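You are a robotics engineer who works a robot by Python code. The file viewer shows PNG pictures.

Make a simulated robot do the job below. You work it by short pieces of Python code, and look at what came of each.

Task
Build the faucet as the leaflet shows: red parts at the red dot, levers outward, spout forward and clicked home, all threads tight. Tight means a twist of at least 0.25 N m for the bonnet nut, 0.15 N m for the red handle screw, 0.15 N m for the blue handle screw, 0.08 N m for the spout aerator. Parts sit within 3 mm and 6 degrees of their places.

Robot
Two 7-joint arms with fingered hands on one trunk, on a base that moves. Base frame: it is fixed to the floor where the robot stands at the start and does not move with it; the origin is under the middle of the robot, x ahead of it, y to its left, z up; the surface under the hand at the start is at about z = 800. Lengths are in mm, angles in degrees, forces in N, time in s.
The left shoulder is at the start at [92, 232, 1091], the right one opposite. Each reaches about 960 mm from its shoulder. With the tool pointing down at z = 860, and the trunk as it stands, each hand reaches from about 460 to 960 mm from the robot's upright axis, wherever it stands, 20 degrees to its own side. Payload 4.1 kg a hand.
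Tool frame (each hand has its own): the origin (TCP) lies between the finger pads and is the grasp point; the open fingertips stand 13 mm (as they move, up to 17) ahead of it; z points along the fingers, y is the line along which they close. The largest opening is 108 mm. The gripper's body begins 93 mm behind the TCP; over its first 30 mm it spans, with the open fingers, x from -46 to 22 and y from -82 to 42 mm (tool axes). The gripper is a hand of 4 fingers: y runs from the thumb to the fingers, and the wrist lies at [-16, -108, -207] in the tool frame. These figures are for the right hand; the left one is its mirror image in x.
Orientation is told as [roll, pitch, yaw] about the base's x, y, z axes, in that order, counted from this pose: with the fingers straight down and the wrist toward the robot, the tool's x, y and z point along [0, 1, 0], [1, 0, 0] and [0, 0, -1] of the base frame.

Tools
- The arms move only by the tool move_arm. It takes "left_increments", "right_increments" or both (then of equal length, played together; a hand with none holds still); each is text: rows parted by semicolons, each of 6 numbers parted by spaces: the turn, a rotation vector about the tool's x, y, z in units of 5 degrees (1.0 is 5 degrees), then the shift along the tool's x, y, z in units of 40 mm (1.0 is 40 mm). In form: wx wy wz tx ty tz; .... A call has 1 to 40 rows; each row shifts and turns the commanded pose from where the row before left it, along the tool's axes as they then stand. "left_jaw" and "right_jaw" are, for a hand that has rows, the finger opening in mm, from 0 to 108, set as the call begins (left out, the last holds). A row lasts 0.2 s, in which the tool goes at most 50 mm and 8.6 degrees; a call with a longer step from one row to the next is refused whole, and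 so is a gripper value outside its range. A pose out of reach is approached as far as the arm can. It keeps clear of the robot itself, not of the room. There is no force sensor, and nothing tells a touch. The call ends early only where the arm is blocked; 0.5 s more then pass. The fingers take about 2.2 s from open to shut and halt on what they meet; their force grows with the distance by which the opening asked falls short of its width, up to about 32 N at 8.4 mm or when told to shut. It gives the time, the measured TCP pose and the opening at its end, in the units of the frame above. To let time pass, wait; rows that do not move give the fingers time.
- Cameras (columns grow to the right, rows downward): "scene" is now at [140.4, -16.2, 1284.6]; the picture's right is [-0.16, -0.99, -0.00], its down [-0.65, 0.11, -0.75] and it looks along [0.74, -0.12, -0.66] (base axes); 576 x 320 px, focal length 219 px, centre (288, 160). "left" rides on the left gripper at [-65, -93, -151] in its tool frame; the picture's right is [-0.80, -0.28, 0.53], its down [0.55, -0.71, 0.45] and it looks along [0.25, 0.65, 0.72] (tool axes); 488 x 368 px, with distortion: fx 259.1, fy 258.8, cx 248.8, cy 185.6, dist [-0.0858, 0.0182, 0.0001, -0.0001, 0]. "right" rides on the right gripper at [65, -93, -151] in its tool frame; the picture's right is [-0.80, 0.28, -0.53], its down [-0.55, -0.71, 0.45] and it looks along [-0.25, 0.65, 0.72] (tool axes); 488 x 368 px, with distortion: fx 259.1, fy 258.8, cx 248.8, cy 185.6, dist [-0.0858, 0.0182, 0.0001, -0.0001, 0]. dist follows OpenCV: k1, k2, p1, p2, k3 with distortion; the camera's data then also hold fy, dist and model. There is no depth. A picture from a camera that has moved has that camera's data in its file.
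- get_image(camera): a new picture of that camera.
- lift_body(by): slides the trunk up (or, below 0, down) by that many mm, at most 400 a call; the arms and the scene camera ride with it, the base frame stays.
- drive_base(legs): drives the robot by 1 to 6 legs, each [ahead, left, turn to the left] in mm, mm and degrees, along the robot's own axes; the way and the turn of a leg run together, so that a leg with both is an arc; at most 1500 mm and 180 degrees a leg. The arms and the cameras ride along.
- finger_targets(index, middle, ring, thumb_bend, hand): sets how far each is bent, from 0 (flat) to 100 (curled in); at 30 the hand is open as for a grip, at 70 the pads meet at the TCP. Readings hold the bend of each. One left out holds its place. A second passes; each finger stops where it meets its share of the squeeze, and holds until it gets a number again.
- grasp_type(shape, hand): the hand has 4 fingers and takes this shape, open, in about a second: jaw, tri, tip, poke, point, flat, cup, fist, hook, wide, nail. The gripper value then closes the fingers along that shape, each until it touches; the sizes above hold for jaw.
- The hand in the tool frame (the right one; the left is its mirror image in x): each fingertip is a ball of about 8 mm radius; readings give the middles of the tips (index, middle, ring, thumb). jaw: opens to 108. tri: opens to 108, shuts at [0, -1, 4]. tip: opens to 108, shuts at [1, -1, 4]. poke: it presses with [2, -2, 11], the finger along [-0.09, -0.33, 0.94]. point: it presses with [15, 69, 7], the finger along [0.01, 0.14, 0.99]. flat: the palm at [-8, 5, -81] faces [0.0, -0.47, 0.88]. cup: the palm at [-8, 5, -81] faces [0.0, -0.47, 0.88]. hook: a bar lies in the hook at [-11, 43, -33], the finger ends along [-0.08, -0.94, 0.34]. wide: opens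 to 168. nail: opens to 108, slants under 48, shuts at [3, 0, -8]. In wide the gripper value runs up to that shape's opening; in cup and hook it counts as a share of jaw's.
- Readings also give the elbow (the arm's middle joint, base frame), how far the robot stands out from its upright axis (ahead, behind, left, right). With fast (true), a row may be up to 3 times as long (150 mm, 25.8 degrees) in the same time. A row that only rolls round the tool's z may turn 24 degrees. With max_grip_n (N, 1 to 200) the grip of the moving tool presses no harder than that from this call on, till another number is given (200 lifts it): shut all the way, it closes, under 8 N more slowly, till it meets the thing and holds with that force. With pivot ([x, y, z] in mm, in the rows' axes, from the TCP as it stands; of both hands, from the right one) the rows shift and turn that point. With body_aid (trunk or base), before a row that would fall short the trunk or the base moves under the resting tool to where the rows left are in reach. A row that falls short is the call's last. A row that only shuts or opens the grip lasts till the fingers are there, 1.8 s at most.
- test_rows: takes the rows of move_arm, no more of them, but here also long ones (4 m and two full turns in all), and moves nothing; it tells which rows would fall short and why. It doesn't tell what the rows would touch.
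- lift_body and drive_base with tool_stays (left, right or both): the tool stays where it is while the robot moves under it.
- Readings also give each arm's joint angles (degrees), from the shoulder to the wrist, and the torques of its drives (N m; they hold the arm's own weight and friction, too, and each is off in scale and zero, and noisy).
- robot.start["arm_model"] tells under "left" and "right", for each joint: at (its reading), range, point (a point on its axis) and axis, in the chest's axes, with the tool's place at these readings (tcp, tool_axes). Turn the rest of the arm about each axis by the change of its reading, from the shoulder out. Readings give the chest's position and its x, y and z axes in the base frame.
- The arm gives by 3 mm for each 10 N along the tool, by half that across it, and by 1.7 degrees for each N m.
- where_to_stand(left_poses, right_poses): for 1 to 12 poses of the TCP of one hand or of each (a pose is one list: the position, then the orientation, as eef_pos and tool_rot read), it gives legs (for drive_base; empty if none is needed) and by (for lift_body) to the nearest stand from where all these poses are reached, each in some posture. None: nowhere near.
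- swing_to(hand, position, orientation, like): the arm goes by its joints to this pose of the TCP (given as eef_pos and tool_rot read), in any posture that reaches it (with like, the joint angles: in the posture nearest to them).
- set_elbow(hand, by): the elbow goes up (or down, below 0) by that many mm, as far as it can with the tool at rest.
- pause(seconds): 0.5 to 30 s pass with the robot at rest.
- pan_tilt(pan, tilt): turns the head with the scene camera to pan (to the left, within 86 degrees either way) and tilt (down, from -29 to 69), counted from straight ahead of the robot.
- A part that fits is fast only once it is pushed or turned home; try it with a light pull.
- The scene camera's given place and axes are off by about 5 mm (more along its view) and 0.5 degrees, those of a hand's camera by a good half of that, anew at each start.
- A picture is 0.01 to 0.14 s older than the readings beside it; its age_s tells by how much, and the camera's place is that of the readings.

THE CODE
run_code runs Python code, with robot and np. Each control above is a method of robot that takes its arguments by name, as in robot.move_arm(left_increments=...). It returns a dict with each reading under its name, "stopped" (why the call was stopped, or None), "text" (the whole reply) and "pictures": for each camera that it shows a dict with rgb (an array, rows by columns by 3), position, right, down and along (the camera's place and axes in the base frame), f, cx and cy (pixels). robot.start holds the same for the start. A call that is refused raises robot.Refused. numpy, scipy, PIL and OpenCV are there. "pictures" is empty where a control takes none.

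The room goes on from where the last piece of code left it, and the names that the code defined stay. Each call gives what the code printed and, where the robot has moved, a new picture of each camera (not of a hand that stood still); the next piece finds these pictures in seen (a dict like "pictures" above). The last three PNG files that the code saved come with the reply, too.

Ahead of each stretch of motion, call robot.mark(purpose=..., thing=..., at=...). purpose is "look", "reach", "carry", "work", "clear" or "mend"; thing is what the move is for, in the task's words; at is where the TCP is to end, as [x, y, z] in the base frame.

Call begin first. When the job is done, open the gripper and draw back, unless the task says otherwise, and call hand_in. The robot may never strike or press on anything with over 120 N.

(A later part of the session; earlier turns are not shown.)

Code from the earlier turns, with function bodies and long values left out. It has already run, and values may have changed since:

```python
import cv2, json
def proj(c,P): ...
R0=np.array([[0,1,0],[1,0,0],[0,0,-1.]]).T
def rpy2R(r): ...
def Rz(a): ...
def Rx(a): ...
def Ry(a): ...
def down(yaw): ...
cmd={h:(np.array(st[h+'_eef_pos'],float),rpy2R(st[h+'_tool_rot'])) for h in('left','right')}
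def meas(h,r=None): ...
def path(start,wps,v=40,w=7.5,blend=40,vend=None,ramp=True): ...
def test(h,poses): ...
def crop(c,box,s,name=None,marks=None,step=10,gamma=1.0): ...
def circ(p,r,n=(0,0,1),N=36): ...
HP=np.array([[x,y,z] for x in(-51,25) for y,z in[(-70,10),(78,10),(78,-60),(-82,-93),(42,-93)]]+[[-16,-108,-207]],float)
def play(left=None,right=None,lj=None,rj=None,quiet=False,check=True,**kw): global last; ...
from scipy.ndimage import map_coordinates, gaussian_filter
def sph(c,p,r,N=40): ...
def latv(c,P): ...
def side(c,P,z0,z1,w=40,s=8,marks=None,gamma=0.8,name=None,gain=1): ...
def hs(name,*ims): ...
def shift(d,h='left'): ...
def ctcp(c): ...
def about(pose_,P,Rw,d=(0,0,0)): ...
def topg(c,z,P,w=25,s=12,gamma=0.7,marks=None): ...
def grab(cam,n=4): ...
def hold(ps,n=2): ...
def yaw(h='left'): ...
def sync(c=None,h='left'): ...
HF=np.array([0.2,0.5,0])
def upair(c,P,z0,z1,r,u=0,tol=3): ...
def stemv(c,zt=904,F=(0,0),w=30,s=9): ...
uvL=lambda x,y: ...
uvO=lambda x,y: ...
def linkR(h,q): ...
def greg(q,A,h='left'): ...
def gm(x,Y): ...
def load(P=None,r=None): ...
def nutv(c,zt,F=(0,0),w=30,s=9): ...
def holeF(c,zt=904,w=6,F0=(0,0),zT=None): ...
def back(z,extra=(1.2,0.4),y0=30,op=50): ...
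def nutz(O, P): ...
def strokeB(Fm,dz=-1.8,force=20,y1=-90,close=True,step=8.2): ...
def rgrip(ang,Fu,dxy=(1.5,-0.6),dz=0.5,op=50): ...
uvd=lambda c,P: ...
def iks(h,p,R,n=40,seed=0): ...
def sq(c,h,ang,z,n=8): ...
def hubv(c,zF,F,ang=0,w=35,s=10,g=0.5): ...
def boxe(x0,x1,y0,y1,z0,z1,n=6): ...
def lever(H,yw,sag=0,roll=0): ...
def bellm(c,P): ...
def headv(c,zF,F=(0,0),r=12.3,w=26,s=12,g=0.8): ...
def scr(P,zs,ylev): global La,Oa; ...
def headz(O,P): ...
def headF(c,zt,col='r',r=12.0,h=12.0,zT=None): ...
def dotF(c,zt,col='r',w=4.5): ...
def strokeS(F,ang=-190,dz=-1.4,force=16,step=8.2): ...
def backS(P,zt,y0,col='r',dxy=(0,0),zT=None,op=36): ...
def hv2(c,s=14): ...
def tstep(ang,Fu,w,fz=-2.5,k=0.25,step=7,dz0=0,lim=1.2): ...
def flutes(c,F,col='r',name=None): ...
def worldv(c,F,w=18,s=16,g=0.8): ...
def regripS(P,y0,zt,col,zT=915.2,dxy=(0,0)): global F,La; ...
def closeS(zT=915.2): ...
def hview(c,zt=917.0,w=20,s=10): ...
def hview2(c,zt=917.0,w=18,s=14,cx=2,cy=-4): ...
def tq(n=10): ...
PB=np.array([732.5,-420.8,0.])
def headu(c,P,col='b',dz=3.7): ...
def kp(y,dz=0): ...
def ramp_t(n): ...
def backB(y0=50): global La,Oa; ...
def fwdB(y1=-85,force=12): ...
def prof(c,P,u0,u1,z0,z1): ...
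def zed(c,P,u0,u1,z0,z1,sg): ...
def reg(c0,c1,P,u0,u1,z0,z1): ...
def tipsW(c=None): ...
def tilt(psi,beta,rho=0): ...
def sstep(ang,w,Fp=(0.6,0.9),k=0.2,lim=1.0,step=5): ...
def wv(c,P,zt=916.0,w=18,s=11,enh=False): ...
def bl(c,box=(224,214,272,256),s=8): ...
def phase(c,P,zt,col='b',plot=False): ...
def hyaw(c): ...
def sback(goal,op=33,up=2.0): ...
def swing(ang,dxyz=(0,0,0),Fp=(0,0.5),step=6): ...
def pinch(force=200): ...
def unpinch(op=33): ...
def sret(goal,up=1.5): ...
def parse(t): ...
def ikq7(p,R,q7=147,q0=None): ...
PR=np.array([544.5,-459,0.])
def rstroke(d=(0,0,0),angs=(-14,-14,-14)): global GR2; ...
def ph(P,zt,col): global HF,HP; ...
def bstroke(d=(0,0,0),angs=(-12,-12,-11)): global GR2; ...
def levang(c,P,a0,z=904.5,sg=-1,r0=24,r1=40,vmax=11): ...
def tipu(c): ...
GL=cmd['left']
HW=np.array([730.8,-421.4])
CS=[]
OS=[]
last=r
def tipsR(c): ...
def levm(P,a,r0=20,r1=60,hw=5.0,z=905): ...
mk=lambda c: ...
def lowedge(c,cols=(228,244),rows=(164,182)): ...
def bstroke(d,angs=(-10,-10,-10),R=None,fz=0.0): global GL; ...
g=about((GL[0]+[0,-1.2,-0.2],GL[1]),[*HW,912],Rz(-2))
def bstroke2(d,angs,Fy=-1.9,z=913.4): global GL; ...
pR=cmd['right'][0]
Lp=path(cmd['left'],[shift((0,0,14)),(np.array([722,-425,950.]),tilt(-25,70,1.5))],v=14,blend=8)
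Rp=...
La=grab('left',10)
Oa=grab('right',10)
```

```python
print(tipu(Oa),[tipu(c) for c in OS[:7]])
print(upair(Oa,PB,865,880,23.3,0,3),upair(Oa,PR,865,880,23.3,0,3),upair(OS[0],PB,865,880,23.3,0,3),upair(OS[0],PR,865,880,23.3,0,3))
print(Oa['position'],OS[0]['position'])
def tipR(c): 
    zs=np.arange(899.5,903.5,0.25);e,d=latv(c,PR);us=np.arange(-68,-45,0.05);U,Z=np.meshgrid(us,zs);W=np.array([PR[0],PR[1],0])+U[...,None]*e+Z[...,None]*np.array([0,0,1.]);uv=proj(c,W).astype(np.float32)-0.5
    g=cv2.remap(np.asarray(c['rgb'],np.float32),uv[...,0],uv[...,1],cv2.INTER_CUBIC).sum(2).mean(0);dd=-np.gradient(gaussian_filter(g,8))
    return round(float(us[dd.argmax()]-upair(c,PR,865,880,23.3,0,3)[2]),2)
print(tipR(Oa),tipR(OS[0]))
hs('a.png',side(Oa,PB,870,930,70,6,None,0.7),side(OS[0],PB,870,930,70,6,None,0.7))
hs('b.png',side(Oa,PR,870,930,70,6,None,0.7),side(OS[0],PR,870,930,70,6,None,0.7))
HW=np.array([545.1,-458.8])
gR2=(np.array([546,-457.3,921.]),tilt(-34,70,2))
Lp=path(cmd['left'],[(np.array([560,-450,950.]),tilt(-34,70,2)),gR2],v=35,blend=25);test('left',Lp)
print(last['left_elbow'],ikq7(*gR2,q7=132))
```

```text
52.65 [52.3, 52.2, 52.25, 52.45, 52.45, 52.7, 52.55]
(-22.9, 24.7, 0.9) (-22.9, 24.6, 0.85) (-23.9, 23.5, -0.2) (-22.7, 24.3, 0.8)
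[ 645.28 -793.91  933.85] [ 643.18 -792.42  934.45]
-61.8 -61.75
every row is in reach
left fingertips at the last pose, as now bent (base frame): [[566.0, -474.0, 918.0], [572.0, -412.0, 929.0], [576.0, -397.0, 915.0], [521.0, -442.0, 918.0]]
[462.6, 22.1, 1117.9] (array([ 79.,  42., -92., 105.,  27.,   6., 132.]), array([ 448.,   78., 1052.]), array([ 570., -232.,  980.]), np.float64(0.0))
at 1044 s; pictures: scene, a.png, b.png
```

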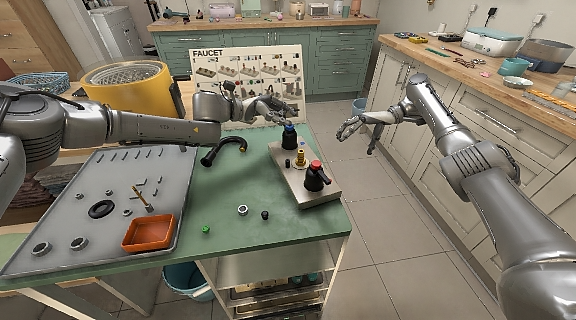

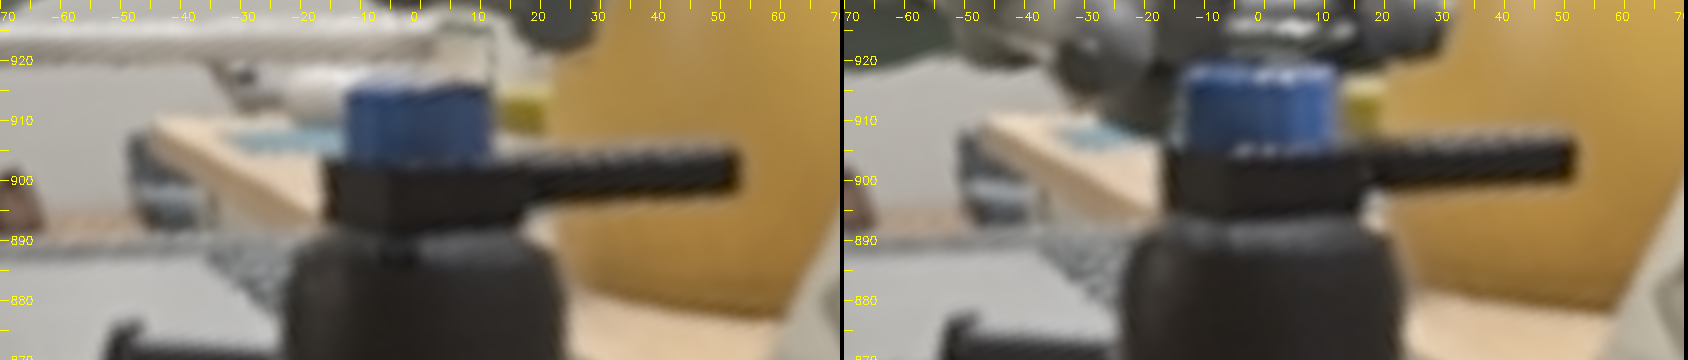

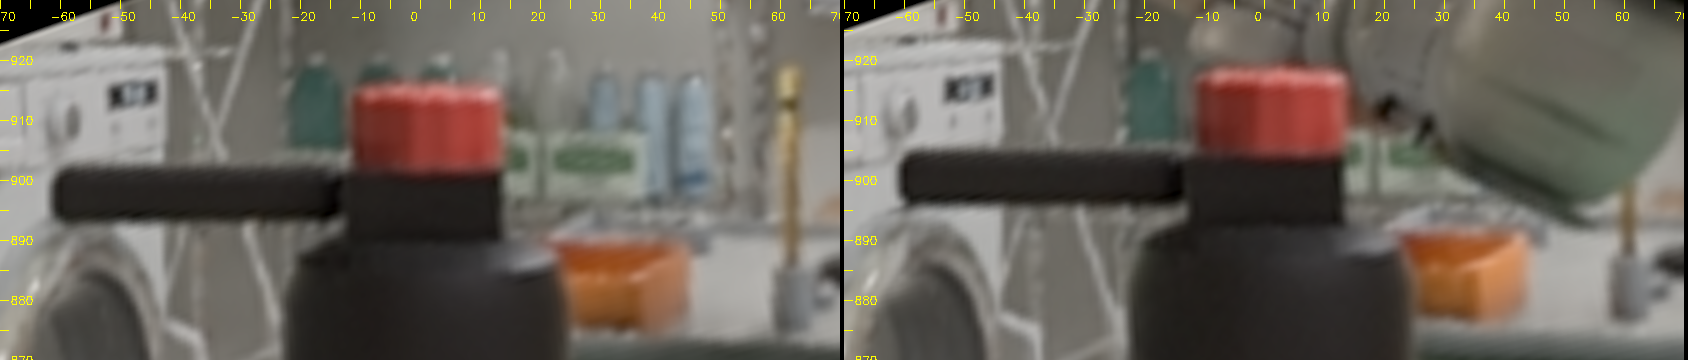

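```python
OFIX={k:np.array(Oa[k],float) for k in('position','right','down','along')};OFIX['position']=OFIX['position']+[0,0,2.2]
robot.mark(purpose='reach',thing='red handle screw',at=[546,-457.3,913])
play(left=hold(Lp,1));print(last['left_elbow'])
CS.clear();OS.clear();ph(PR,916.0,'r');La=CS[-1];Oa=OS[-1];TL=tipsW(La);print(TL[[0,3]])
mk=lambda c:[(circ([*HW,917],12.5),(0,255,255)),(sph(c,TL[0],7),(255,0,255)),(sph(c,TL[3],7),(255,0,255))]
hs('a.png',side(Oa,PR,880,945,45,8,mk(Oa),0.7),crop(La,(200,190,300,290),5.2,marks=mk(La),gamma=0.7,step=0))
```

```text
left t 1047.0 pos [ 546.6 -457.1  919. ] rot [-70.0, 2.1, -33.9] err [ 0.6  0.2 -2. ] [0.06 0.08 0.1 ] open 42.7 q [ 79  43 -92 108  37   4 122] 
[444.0, 75.4, 1057.7]
   phase (7.2, 0.131, array([ 545.6, -458. ])) in hand 11.2 head in F [ 0.9 -1.8] by pose [ 0.3 -2.5] 919.9
[[ 566.22 -474.75  918.09]
 [ 519.91 -441.29  919.01]]
at 1047 s; pictures: scene, left, a.png
```

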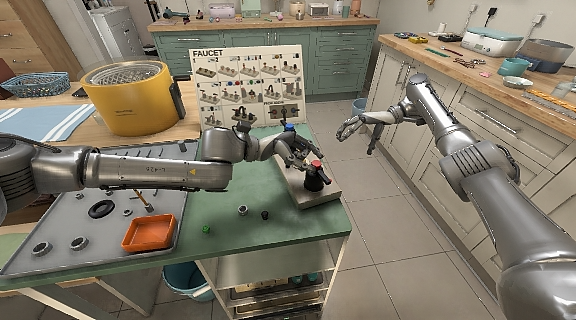

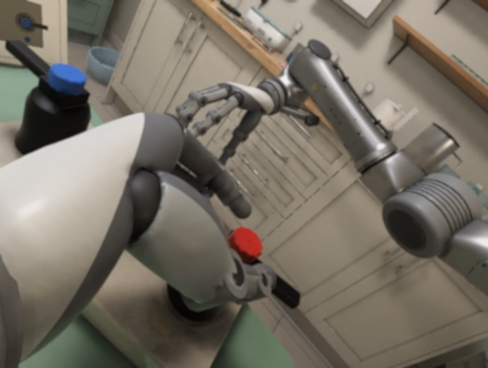

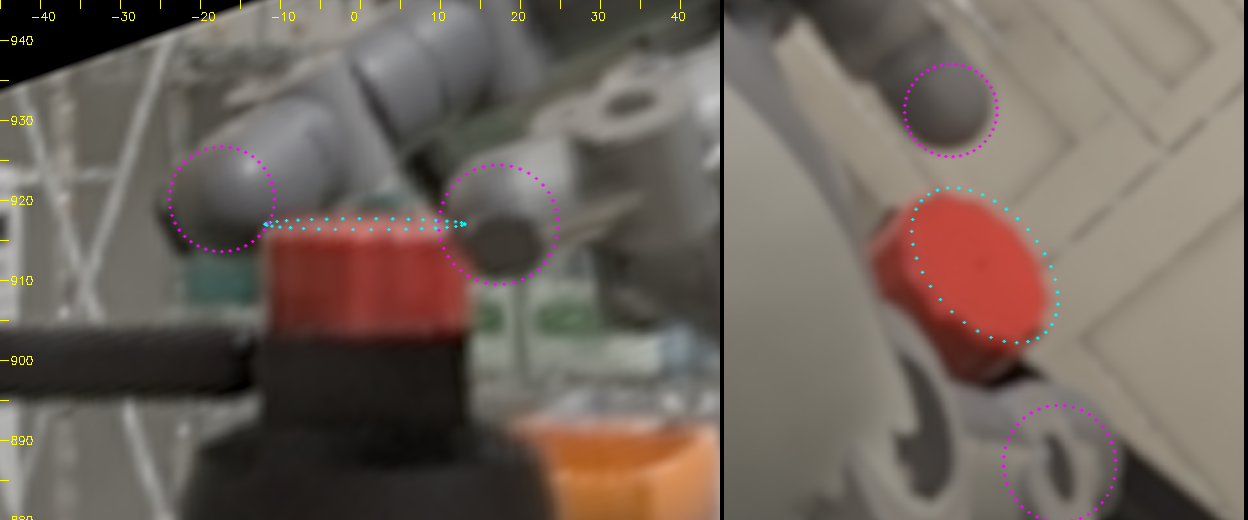

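```python
Lb=La
print('blue',levang(La,(730.8,-421.4),14,r0=22,r1=55),levang(La,(730.8,-421.4),14,sg=1,r0=22,r1=55))
print('red',levang(La,(545,-458),194,sg=1,r0=32,r1=55,vmax=14))
def rstroke2(d,angs,Fy=-1.9,z=913.2,stop=99):
    global GR2
    play(left=hold(path(cmd['left'],[shift(d)],v=4,ramp=False),1),quiet=True) if np.linalg.norm(d)>2.5 else None
    play(left=hold([shift(d if np.linalg.norm(d)<=2.5 else (0,0,0))],1),lj=0,max_grip_n=200,quiet=True);w=load();print('grip',w,last['left_opening'],last['left_eef_pos']);GR2=cmd['left'];n=1
    ph(PR,916.0,'r');h0=HP
    for a in angs:
        zz=(ctcp(CS[-1])[0][2]+meas('left')[0][2])/2
        dd=Rz(yaw())@np.array([0,np.clip(0.4*(HF[1]-Fy),-0.8,0.8),np.clip(0.4*(z-zz),-0.6,0.6)])-np.clip(0.1*w[:3],-0.6,0.6)
        w=sstep(a,np.r_[-dd/0.2/[1,1,0.6],0,0,0],Fp=(0,-1.2),step=7);ph(PR,916.0,'r');n+=1;lag=(HP-h0+5)%30-5;print('   lag',round(lag,1))
        if np.hypot(*w[:2])>8 or w[2]<-8 or lag>stop:break
    hs('a.png',*[side(c,PR,890,930,30,6.3,None,0.7) for c in OS[-n:]]);hs('b.png',*[crop(c,(220,214,310,310),4,step=0,gamma=0.7) for c in CS[-n:]])
robot.mark(purpose='work',thing='red handle screw',at=[546,-457.3,913])
rstroke2(np.array([0.1,-0.3,-6.3]),(-13,-13,-14))
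```

```text
blue (13.7, -2.5) (15.1, 4.8)
red (195.3, 6.2)
grip [ 1.59 -0.32  0.09 -0.11  0.31 -0.7 ] 18.1 [548.1, -457.2, 913.2]
   phase (6.5, 0.098, array([ 545.2, -459.4])) in hand 10.6 head in F [ 1.  -2.9] by pose [-0.5 -2.7] 913.8
yaw -47 [-70.0, 1.7, -46.9] [548.6, -457.8, 913.3] load [-4.45 -0.62  0.46 -0.22 -0.15  0.88] open 18.1 [0.1, 16.2, 3.7] [-0.6, -16.9, 2.3] [  91.   38. -109.   95.   37.   30.  125.] [463.7, 31.0, 1118.5]
   phase (0.1, 0.066, array([ 544.9, -458.6])) in hand 17.2 head in F [ 0.4 -1.9] by pose [-0.5 -2.6] 913.5
   lag 6.6
yaw -60 [-69.9, 2.2, -59.6] [548.8, -457.6, 912.8] load [-3.9  -1.31  1.17 -0.41 -0.11  0.9 ] open 17.8 [0.1, 16.2, 3.7] [-0.3, -18.0, 2.0] [  96.   30. -118.   81.   32.   50.  131.] [472.4, -26.3, 1129.4]
   phase (17.4, 0.094, array([ 546.9, -457.5])) in hand 17.2 head in F [-0.5 -1.1] by pose [-0.5 -3.6] 912.8
   lag 6.7
yaw -74 [-70.0, 2.0, -73.6] [548.4, -458.1, 912.9] load [-5.22  0.07  1.44 -0.37  0.04  0.76] open 17.8 [0.1, 16.2, 3.7] [-0.2, -17.4, 2.5] [  96.   20. -122.   62.   27.   71.  135.] [474.8, -86.2, 1112.5]
   phase (6.4, 0.141, array([ 544. , -459.8])) in hand 20.2 head in F [ 0.6 -2.9] by pose [-0.1 -2.5] 913.6
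   lag 9.6
at 1053 s; pictures: scene, left, a.png, b.png
```

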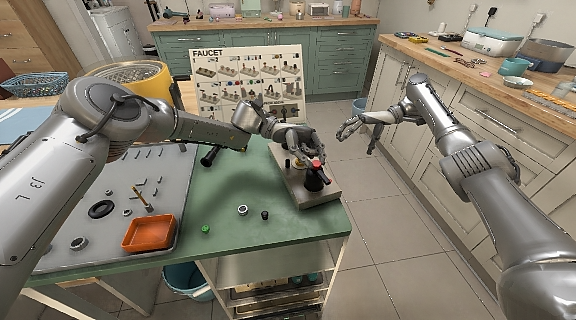

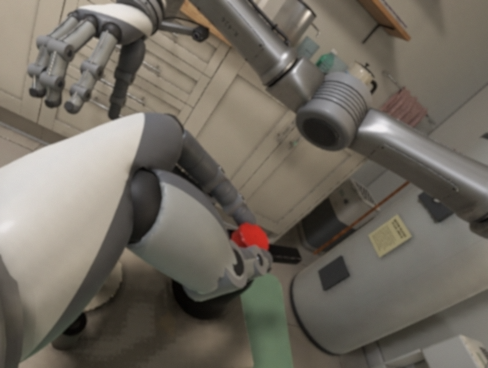

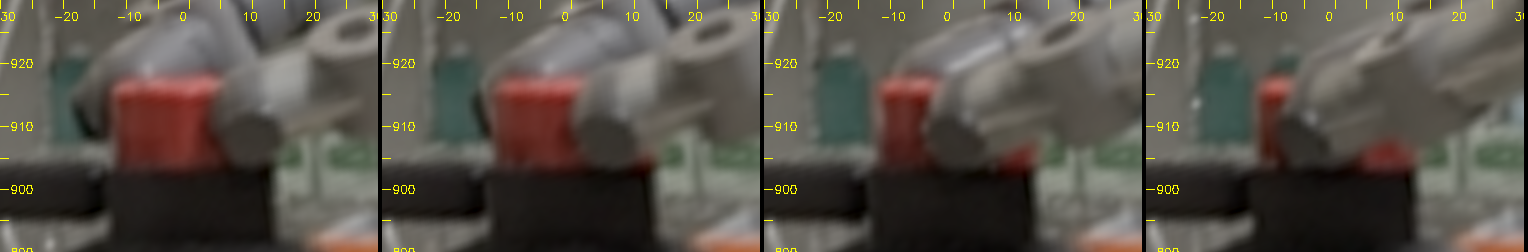

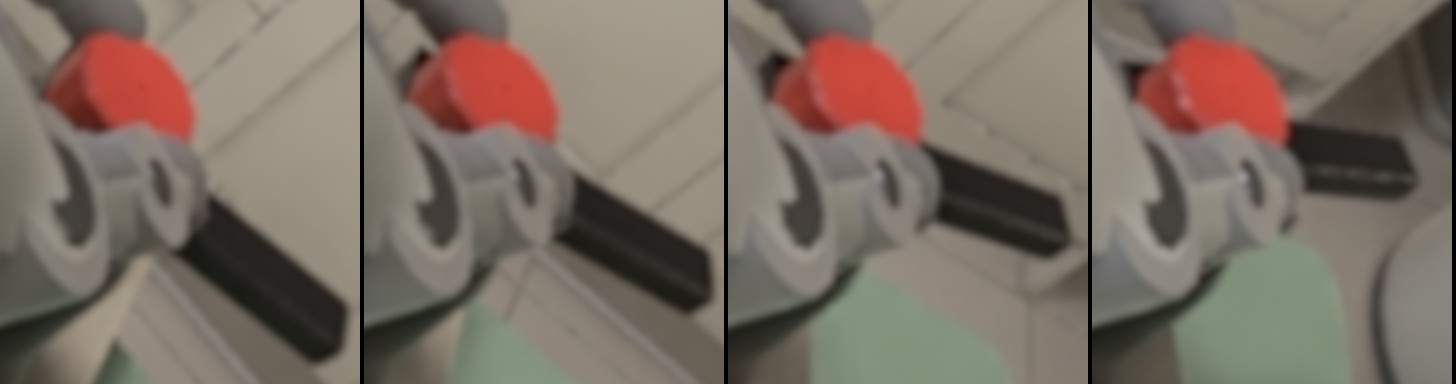

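```python
print([levang(c,(545,-458),194,sg=1,r0=32,r1=55,vmax=14) for c in CS])
unpinch(33);sret((GR2[0]+[-0.3,-0.3,0],GR2[1]),up=1.5);ph(PR,916.0,'r');print(levang(CS[-1],(545,-458),194,sg=1,r0=32,r1=55,vmax=14))
hs('a.png',side(OS[-1],PR,885,935,40,8,None,0.7),crop(CS[-1],(200,190,310,310),3.4,gamma=0.7,step=0))
```

```text
[(195.3, 6.2), (196.5, 6.9), (195.5, 5.4), (194.8, 4.8), (180.2, 9.1)]
back [545.6, -457.7, 912.3] [444.8, 78.0, 1054.9] [-0.05  0.6   0.23]
   phase (5.0, 0.068, array([ 545.4, -459.1])) in hand 9.3 head in F [ 1.4 -1.9] by pose [ 0.6 -1.5] 913.4
(195.2, 6.4)
at 1057 s; pictures: scene, left, a.png
```

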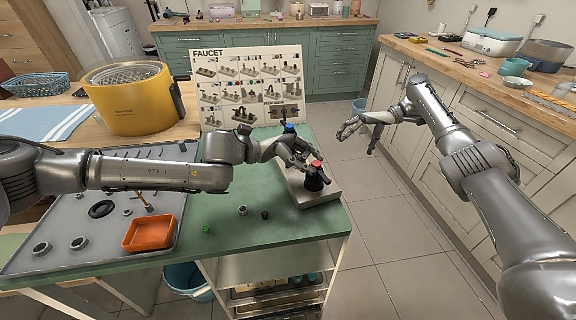

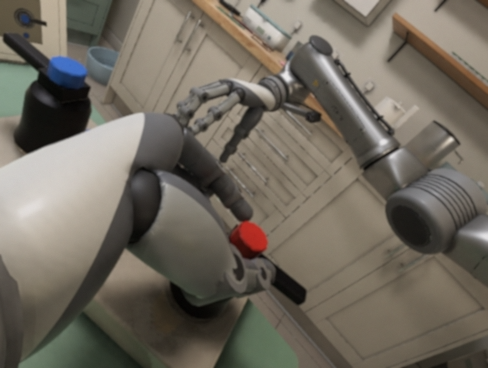

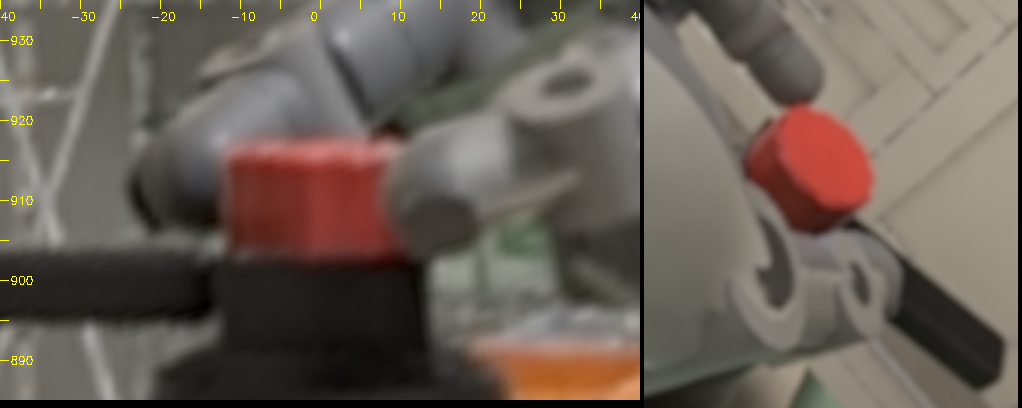

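```python
rstroke2(np.array([0.2,0.1,0.0]),(-13,-13,-14))
print([levang(c,(545,-458),194,sg=1,r0=32,r1=55,vmax=14) for c in CS[-4:-1]])
```

```text
grip [ 4.77 -1.4   1.66 -0.14  0.34 -0.73] 18.4 [545.2, -457.5, 911.9]
   phase (6.3, 0.153, array([ 544.1, -458.4])) in hand 10.7 head in F [ 1.5 -1.3] by pose [ 1.6 -1.1] 912.7
yaw -47 [-70.2, 1.9, -46.3] [546.0, -458.1, 912.2] load [-0.74  0.96  3.6  -0.16 -0.05  0.17] open 18.0 [-1.3, 16.6, 3.2] [0.1, -17.5, 3.2] [  92.   38. -110.   96.   39.   29.  123.] [462.6, 30.4, 1121.2]
   phase (0.5, 0.145, array([ 546.6, -458.4])) in hand 16.9 head in F [ 0.7 -0.9] by pose [-0.1 -1.7] 912.8
   lag 6.2
yaw -60 [-70.2, 2.0, -59.6] [546.6, -459.6, 913.1] load [-2.13  3.02  2.32 -0.33 -0.05  0.58] open 18.1 [-1.3, 16.6, 3.2] [0.1, -17.5, 3.2] [  96.   30. -118.   81.   33.   50.  130.] [472.3, -27.0, 1134.5]
   phase (22.7, 0.134, array([ 544.9, -460.5])) in hand 22.3 head in F [ 1.4 -1.9] by pose [-0.7 -0.9] 913.6
   lag 11.6
yaw -74 [-70.1, 1.9, -73.8] [545.4, -459.0, 913.7] load [ 4.88  1.37  0.95 -0.36  0.37 -0.12] open 18.5 [-1.0, 16.4, 2.1] [0.1, -17.5, 3.2] [  96.   20. -123.   62.   28.   72.  133.] [476.8, -88.6, 1115.6]
   phase (14.2, 0.129, array([ 544.6, -458. ])) in hand 28.3 head in F [0.9 0.9] by pose [0.8 0.4] 913.2
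   lag 17.6
[(195.3, 5.3), (195.5, 5.4), (195.1, 6.6)]
at 1062 s; pictures: scene, left, a.png, b.png
```

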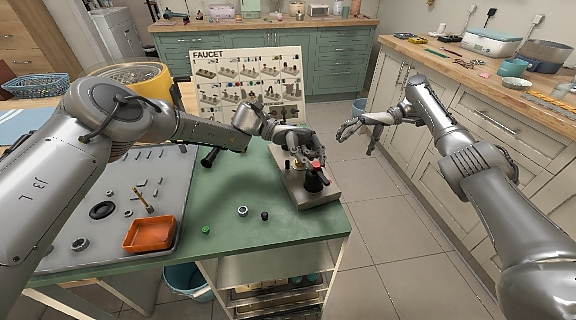

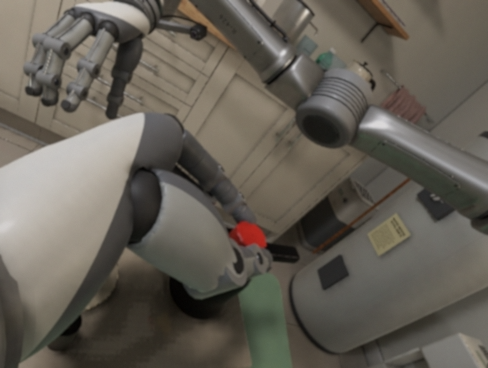

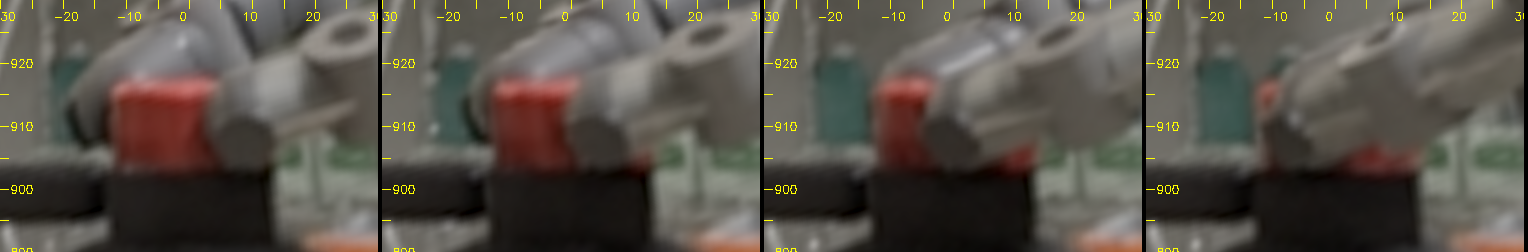

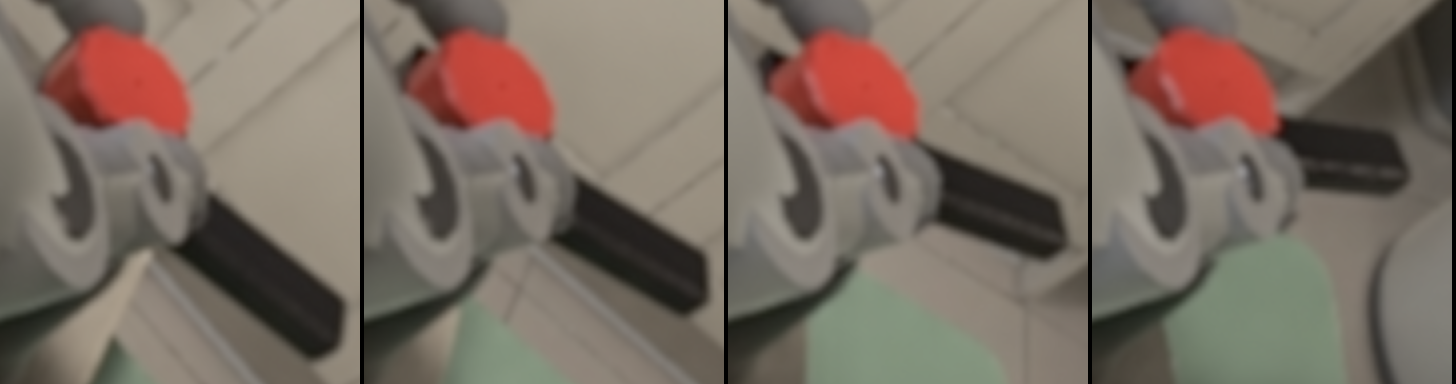

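```python
unpinch(33);sret((GR2[0]+[0.9,0.3,0.5],GR2[1]),up=1.5);ph(PR,916.0,'r');print(levang(CS[-1],(545,-458),194,sg=1,r0=32,r1=55,vmax=14))
hs('a.png',side(OS[-1],PR,885,935,40,8,None,0.7),crop(CS[-1],(200,190,310,310),3.4,gamma=0.7,step=0))
```

```text
back [547.4, -454.0, 915.8] [443.3, 77.6, 1061.7] [-0.18  1.29  0.2 ]
   phase (15.8, 0.121, array([ 544.9, -456.8])) in hand 20.0 head in F [-0.3 -2.7] by pose [ 0.9 -4.7] 915.6
(196.1, 4.3)
at 1065 s; pictures: scene, left, a.png
```

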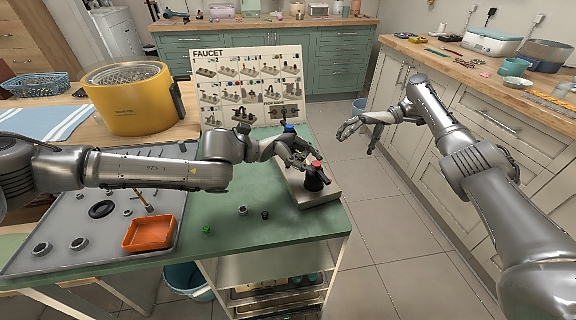

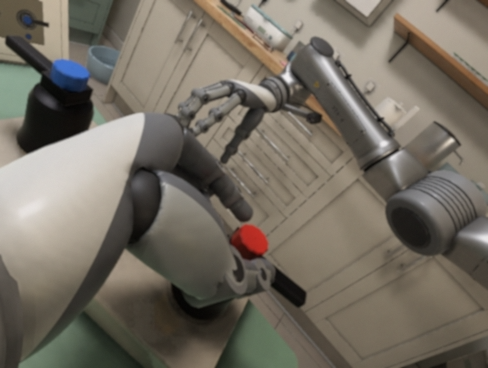

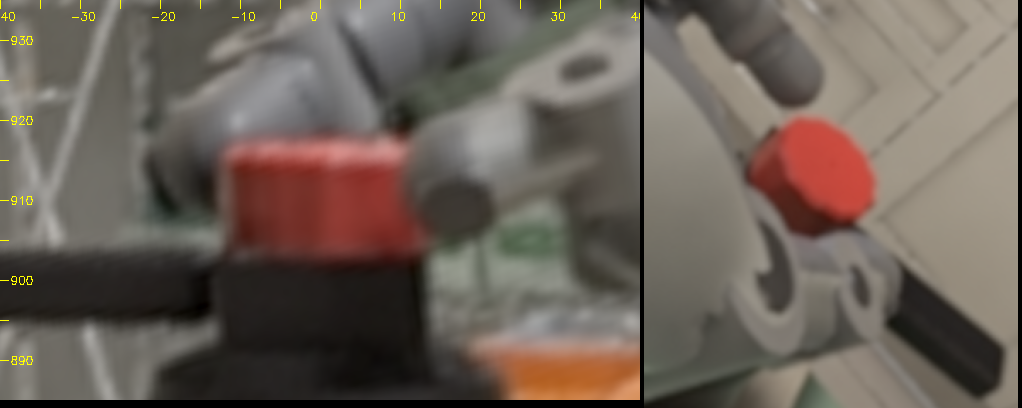

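```python
rstroke2(np.array([-0.6,-1.0,-2.0]),(-13,-13,-14),Fy=-2.4)
print([levang(c,(545,-458),194,sg=1,r0=32,r1=55,vmax=14) for c in CS[-4:-1]])
```

```text
grip [-0.04  1.2  -0.24 -0.11  0.21 -0.32] 20.0 [547.8, -456.2, 912.2]
   phase (12.4, 0.066, array([ 546.5, -458. ])) in hand 16.6 head in F [-0.6 -0.6] by pose [-1.  -2.8] 912.2
yaw -47 [-70.0, 1.8, -46.9] [546.2, -457.8, 912.5] load [ 2.21  2.46  2.63 -0.3   0.14 -0.15] open 17.8 [-1.2, 15.4, 4.2] [1.2, -18.2, 2.7] [  94.   37. -112.   97.   44.   30.  120.] [462.7, 21.4, 1132.8]
   phase (14.2, 0.11, array([ 544.4, -458.7])) in hand 1.1 head in F [-0.2  0.8] by pose [ 0.2 -0.1] 912.4
   lag 14.5
yaw -60 [-70.2, 2.1, -59.3] [547.2, -457.8, 912.7] load [-0.89  4.31  3.94 -0.29  0.06  0.22] open 17.3 [0.2, 16.3, 4.0] [1.2, -18.2, 2.7] [  98.   29. -121.   82.   37.   51.  128.] [470.0, -32.1, 1141.3]
   phase (11.6, 0.09, array([ 545.3, -458.2])) in hand 11.1 head in F [ 0.1 -1.5] by pose [ 0.1 -2.2] 913.0
   lag 24.6
yaw -74 [-69.8, 2.0, -73.1] [548.0, -459.5, 912.7] load [-3.85  0.97  0.57 -0.25  0.07  0.15] open 17.2 [-0.5, 15.1, 2.6] [0.6, -19.0, 2.7] [  98.   20. -125.   64.   31.   71.  132.] [474.5, -93.2, 1121.2]
   phase (12.1, 0.144, array([ 545.4, -457.9])) in hand 25.3 head in F [-1.2 -1.7] by pose [-1.  -2.4] 912.6
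   lag 8.7
[(195.8, 5.8), (195.7, 5.4), (195.5, 4.8)]
at 1070 s; pictures: scene, left, a.png, b.png
```

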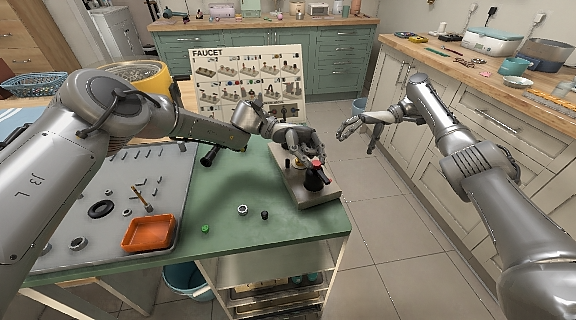

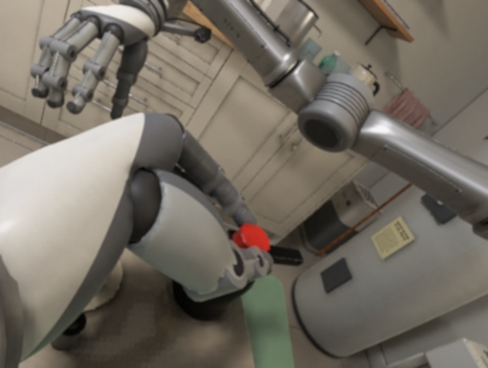

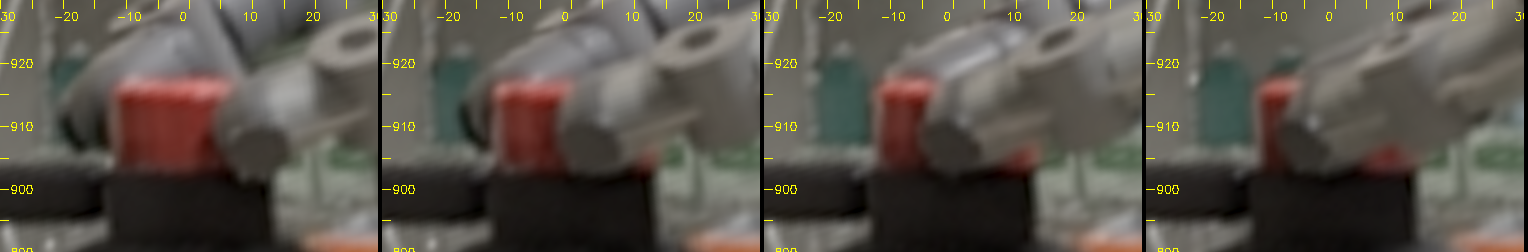

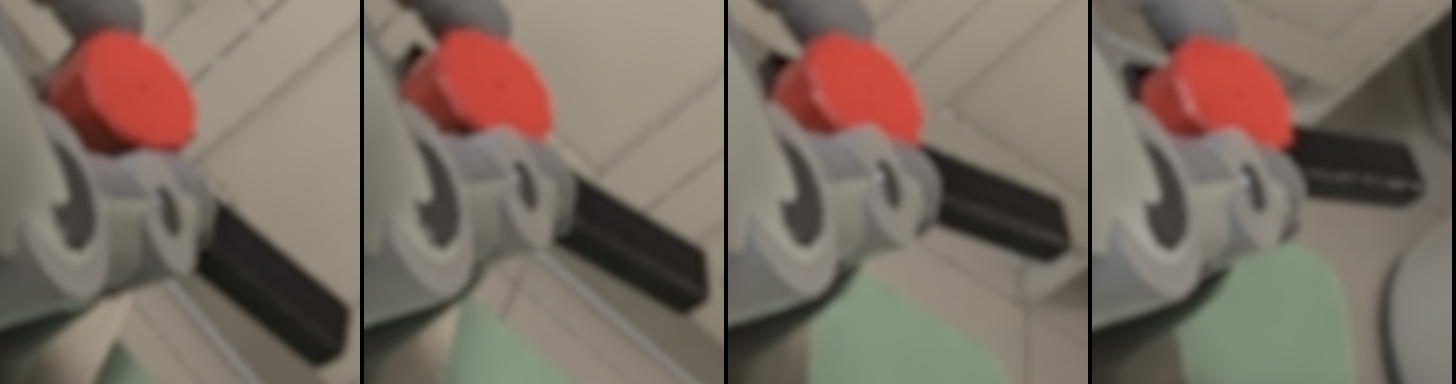

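```python
unpinch(33);sret((GR2[0]+[0.0,0.0,1.0],GR2[1]),up=1.0);ph(PR,916.0,'r');print(levang(CS[-1],(545,-458),194,sg=1,r0=32,r1=55,vmax=14))
hs('a.png',side(OS[-1],PR,885,935,40,8,None,0.7),crop(CS[-1],(200,190,310,310),3.4,gamma=0.7,step=0))
```

```text
back [545.8, -458.7, 913.2] [442.8, 77.8, 1059.9] [-1.21  0.54  0.48]
   phase (10.5, 0.115, array([ 545.6, -457.7])) in hand 14.6 head in F [-0.7 -0.1] by pose [-0.5 -0.9] 913.3
(196.0, 5.1)
at 1074 s; pictures: scene, left, a.png
```

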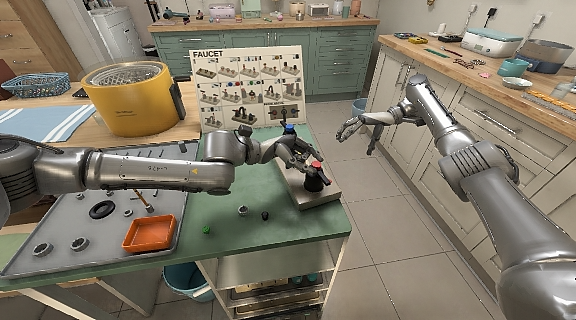

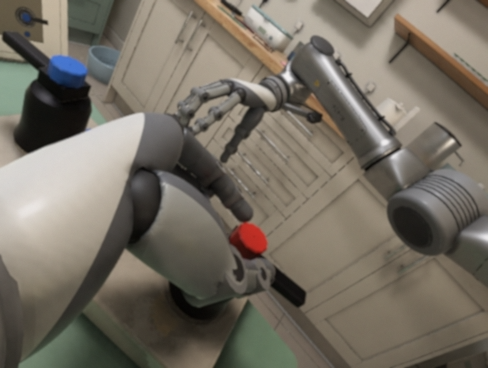

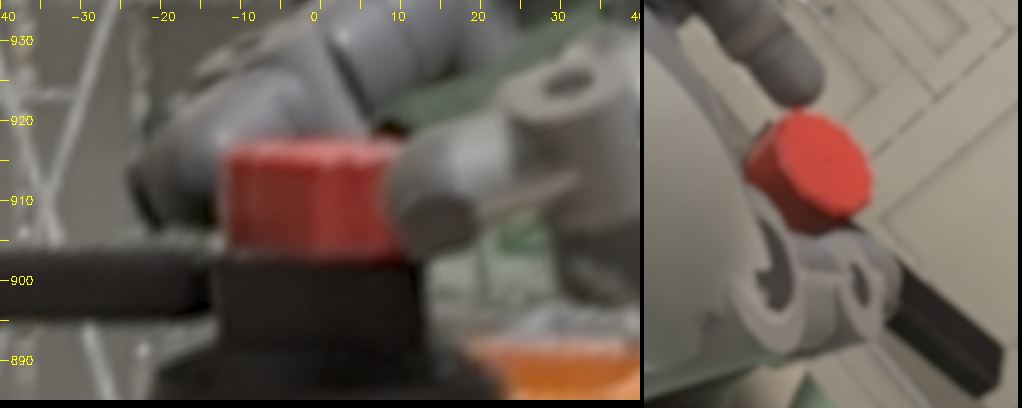

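```python
rstroke2(np.array([0.65,1.8,1.0]),(-10,-10,-10),Fy=-2.5,z=914.2)
print([levang(c,(545,-458),194,sg=1,r0=32,r1=55,vmax=14) for c in CS[-4:-1]])
```

```text
grip [-1.54  1.53  0.56 -0.01  0.03  0.24] 21.5 [546.7, -457.3, 915.2]
   phase (9.9, 0.089, array([ 546.4, -457.7])) in hand 13.8 head in F [ 0.7 -1.7] by pose [-0.1 -2.7] 915.0
yaw -44 [-70.1, 2.1, -43.6] [547.0, -457.0, 913.4] load [-2.99  3.39  1.49 -0.21 -0.14  0.45] open 17.8 [0.0, 16.0, 3.9] [1.3, -18.7, 3.0] [  93.   38. -110.  100.   48.   25.  116.] [462.1, 30.6, 1130.9]
   phase (10.2, 0.185, array([ 545.9, -459.7])) in hand 23.9 head in F [ 0.8 -2.2] by pose [-0.3 -2.4] 914.3
   lag 10.0
yaw -54 [-70.0, 1.7, -53.7] [544.3, -458.7, 914.1] load [ 5.03  3.07  3.69 -0.31  0.15 -0.12] open 17.6 [-1.6, 16.1, 4.1] [-0.1, -16.5, 3.4] [  98.   32. -119.   89.   42.   42.  123.] [467.2, -12.2, 1149.7]
   phase (10.6, 0.107, array([ 545. , -459.5])) in hand 4.5 head in F [1.8 0.7] by pose [0.9 0.9] 914.6
   lag 20.7
yaw -64 [-70.1, 2.0, -63.7] [546.4, -458.0, 914.0] load [ 2.27  1.39  0.16 -0.23  0.17 -0.16] open 17.5 [-1.6, 16.1, 4.1] [-0.1, -16.5, 3.4] [  99.   26. -124.   77.   36.   58.  128.] [472.5, -56.0, 1144.3]
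   phase (10.1, 0.062, array([ 546.7, -458.4])) in hand 13.9 head in F [ 1.4 -0.7] by pose [ 0.6 -1.9] 914.4
   lag 0.1
[(196.7, 5.0), (195.3, 6.1), (194.7, 5.5)]
at 1079 s; pictures: scene, left, a.png, b.png
```

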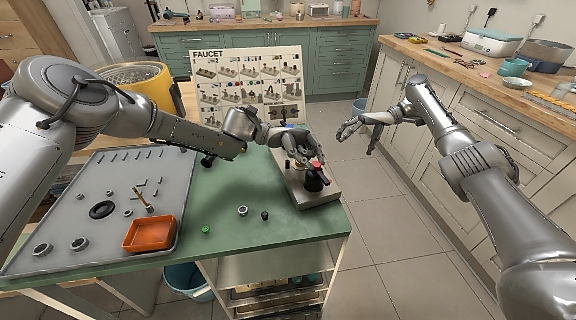

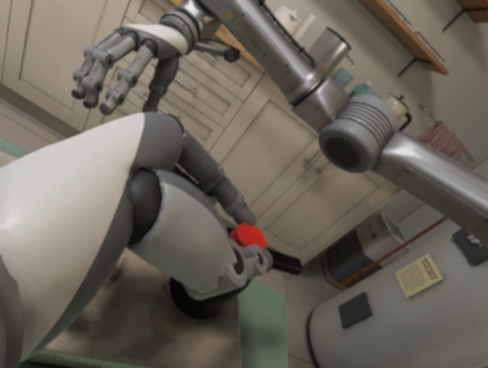

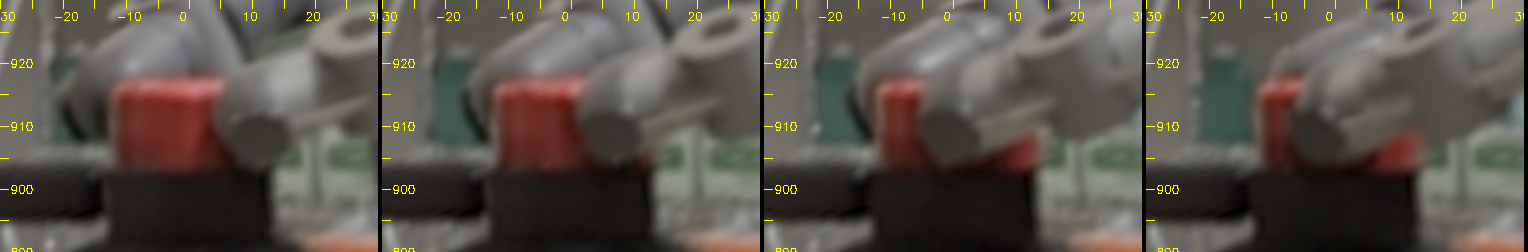

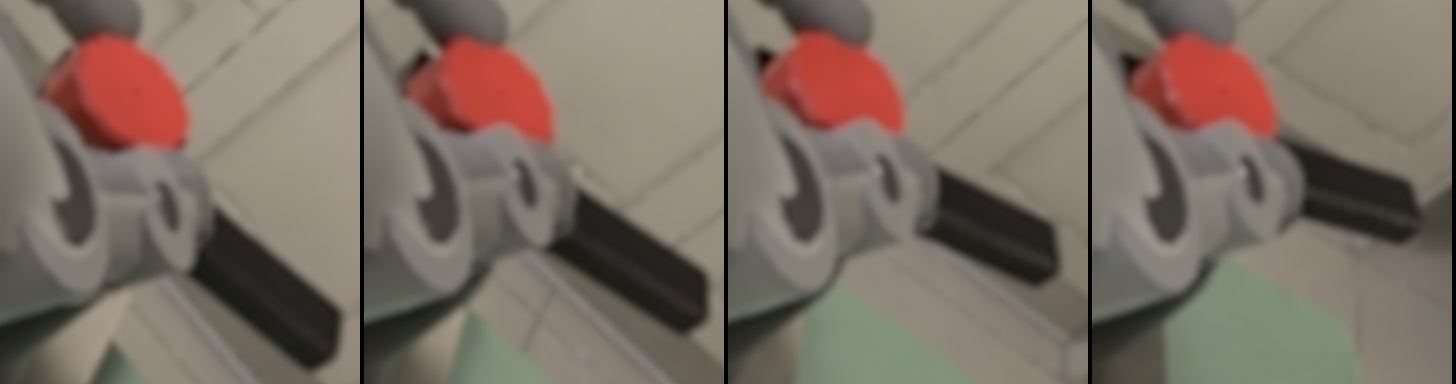

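```python
print(robot.start['arm_model']['left']['range'])
for p,y in [((466.5,-172.7,815),-35),((466.5,-172.7,815),-60),((466.5,-172.7,815),-90),((638,-440,895),-35),((638,-440,895),-60),((578,109,815),0),((578,109,815),-35)]:
    print(p,y)
    for m,q,el in iks('left',p,down(y),n=14)[:4]: print('   ',round(m),q.round(),el.round())
Sa=grab('scene',10)
hs('a.png',crop(Sa,(190,190,290,250),10,step=10))
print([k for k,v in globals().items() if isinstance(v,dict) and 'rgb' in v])
```

```text
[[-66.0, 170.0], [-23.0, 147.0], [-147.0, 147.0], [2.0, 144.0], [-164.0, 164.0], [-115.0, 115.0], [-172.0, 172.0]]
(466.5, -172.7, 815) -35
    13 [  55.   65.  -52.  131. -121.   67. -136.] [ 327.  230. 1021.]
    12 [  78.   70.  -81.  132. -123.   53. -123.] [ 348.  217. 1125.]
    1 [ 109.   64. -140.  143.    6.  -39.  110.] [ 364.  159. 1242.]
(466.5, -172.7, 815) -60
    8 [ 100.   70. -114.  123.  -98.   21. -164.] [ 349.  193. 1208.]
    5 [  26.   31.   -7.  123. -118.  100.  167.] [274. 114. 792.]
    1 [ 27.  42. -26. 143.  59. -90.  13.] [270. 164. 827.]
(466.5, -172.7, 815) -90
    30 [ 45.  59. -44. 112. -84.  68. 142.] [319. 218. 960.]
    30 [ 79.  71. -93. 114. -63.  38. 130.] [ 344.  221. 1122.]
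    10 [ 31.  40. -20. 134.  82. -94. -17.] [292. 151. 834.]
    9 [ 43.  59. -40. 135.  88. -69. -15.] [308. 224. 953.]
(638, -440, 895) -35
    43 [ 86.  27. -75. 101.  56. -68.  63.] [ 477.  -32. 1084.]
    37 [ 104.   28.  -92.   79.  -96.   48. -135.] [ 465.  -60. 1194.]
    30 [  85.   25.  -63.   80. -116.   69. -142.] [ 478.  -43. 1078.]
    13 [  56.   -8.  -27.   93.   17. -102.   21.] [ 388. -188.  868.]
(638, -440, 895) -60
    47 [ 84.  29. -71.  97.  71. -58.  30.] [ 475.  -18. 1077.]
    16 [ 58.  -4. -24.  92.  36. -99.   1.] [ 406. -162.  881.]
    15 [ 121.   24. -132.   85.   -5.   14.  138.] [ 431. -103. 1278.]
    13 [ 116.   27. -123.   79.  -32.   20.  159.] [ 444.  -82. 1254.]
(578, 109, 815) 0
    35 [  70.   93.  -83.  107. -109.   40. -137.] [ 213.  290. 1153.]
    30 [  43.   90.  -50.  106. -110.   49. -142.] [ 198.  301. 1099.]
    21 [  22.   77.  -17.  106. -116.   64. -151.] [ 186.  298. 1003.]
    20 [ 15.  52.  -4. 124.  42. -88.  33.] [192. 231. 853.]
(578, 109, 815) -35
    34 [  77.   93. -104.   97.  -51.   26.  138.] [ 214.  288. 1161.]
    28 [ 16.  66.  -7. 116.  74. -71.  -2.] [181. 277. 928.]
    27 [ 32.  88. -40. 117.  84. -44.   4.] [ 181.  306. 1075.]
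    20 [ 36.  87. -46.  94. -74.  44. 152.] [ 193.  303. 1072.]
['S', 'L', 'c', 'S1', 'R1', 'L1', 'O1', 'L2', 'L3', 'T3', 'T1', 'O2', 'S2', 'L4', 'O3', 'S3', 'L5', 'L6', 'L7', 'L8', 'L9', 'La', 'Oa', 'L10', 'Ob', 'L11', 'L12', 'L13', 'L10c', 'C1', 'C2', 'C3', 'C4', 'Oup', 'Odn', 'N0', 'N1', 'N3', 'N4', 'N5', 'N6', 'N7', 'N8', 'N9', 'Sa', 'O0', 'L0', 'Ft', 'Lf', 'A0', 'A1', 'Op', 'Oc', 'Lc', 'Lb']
at 1079 s; pictures: a.png
```

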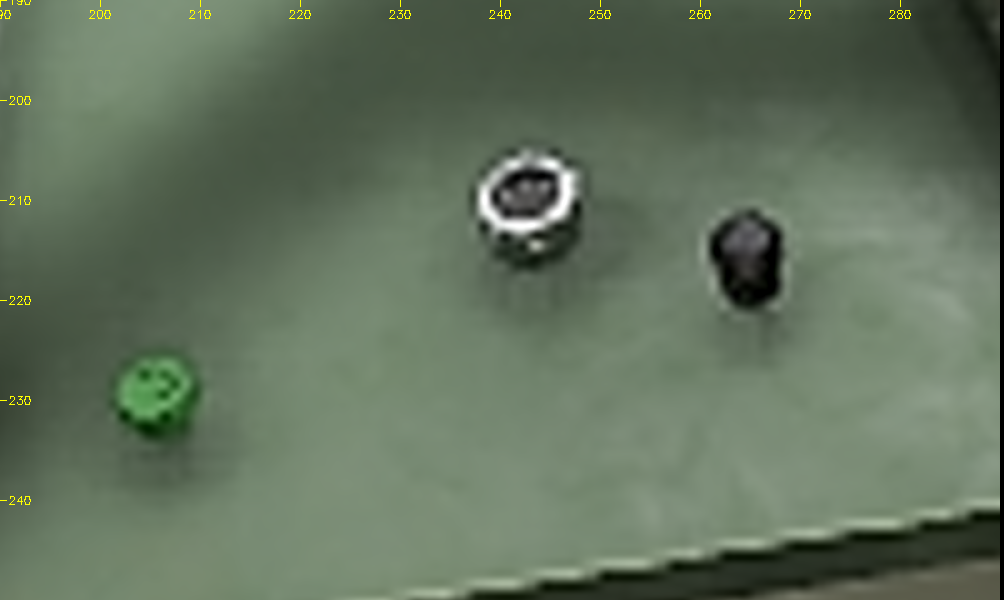

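```python
ALL={k:v for k,v in globals().items() if isinstance(v,dict) and 'rgb' in v and 'position' in v}
def best(P,n=5,w=22,s=6):
    out=[]
    for k,c in ALL.items():
        try:
            uv=proj(c,np.array(P,float));H,W=c['rgb'].shape[:2]
            if 10<uv[0]<W-10 and 10<uv[1]<H-10: out.append((np.linalg.norm(c['position']-P),k,uv))
        except Exception: pass
    out.sort(key=lambda t:t[0]);print([(k,int(d)) for d,k,_ in out[:n]])
    return [side(ALL[k],np.array(P,float),P[2]-w,P[2]+w,w,s,None,0.7) for d,k,_ in out[:n]]
hs('a.png',*best([466.5,-172.7,812],6));hs('b.png',*best([510.5,-261,812],6));hs('c.png',*best([487,-317,812],6))
```

```text
[('C3', 276), ('C4', 276), ('C2', 295), ('L3', 389), ('C1', 484), ('S1', 589)]
[('L3', 448), ('O1', 561), ('O2', 561), ('Ob', 561), ('N0', 561), ('N1', 561)]
[('L2', 244), ('O1', 515), ('O2', 515), ('Ob', 515), ('N0', 515), ('N1', 515)]
at 1079 s; pictures: a.png, b.png, c.png
```

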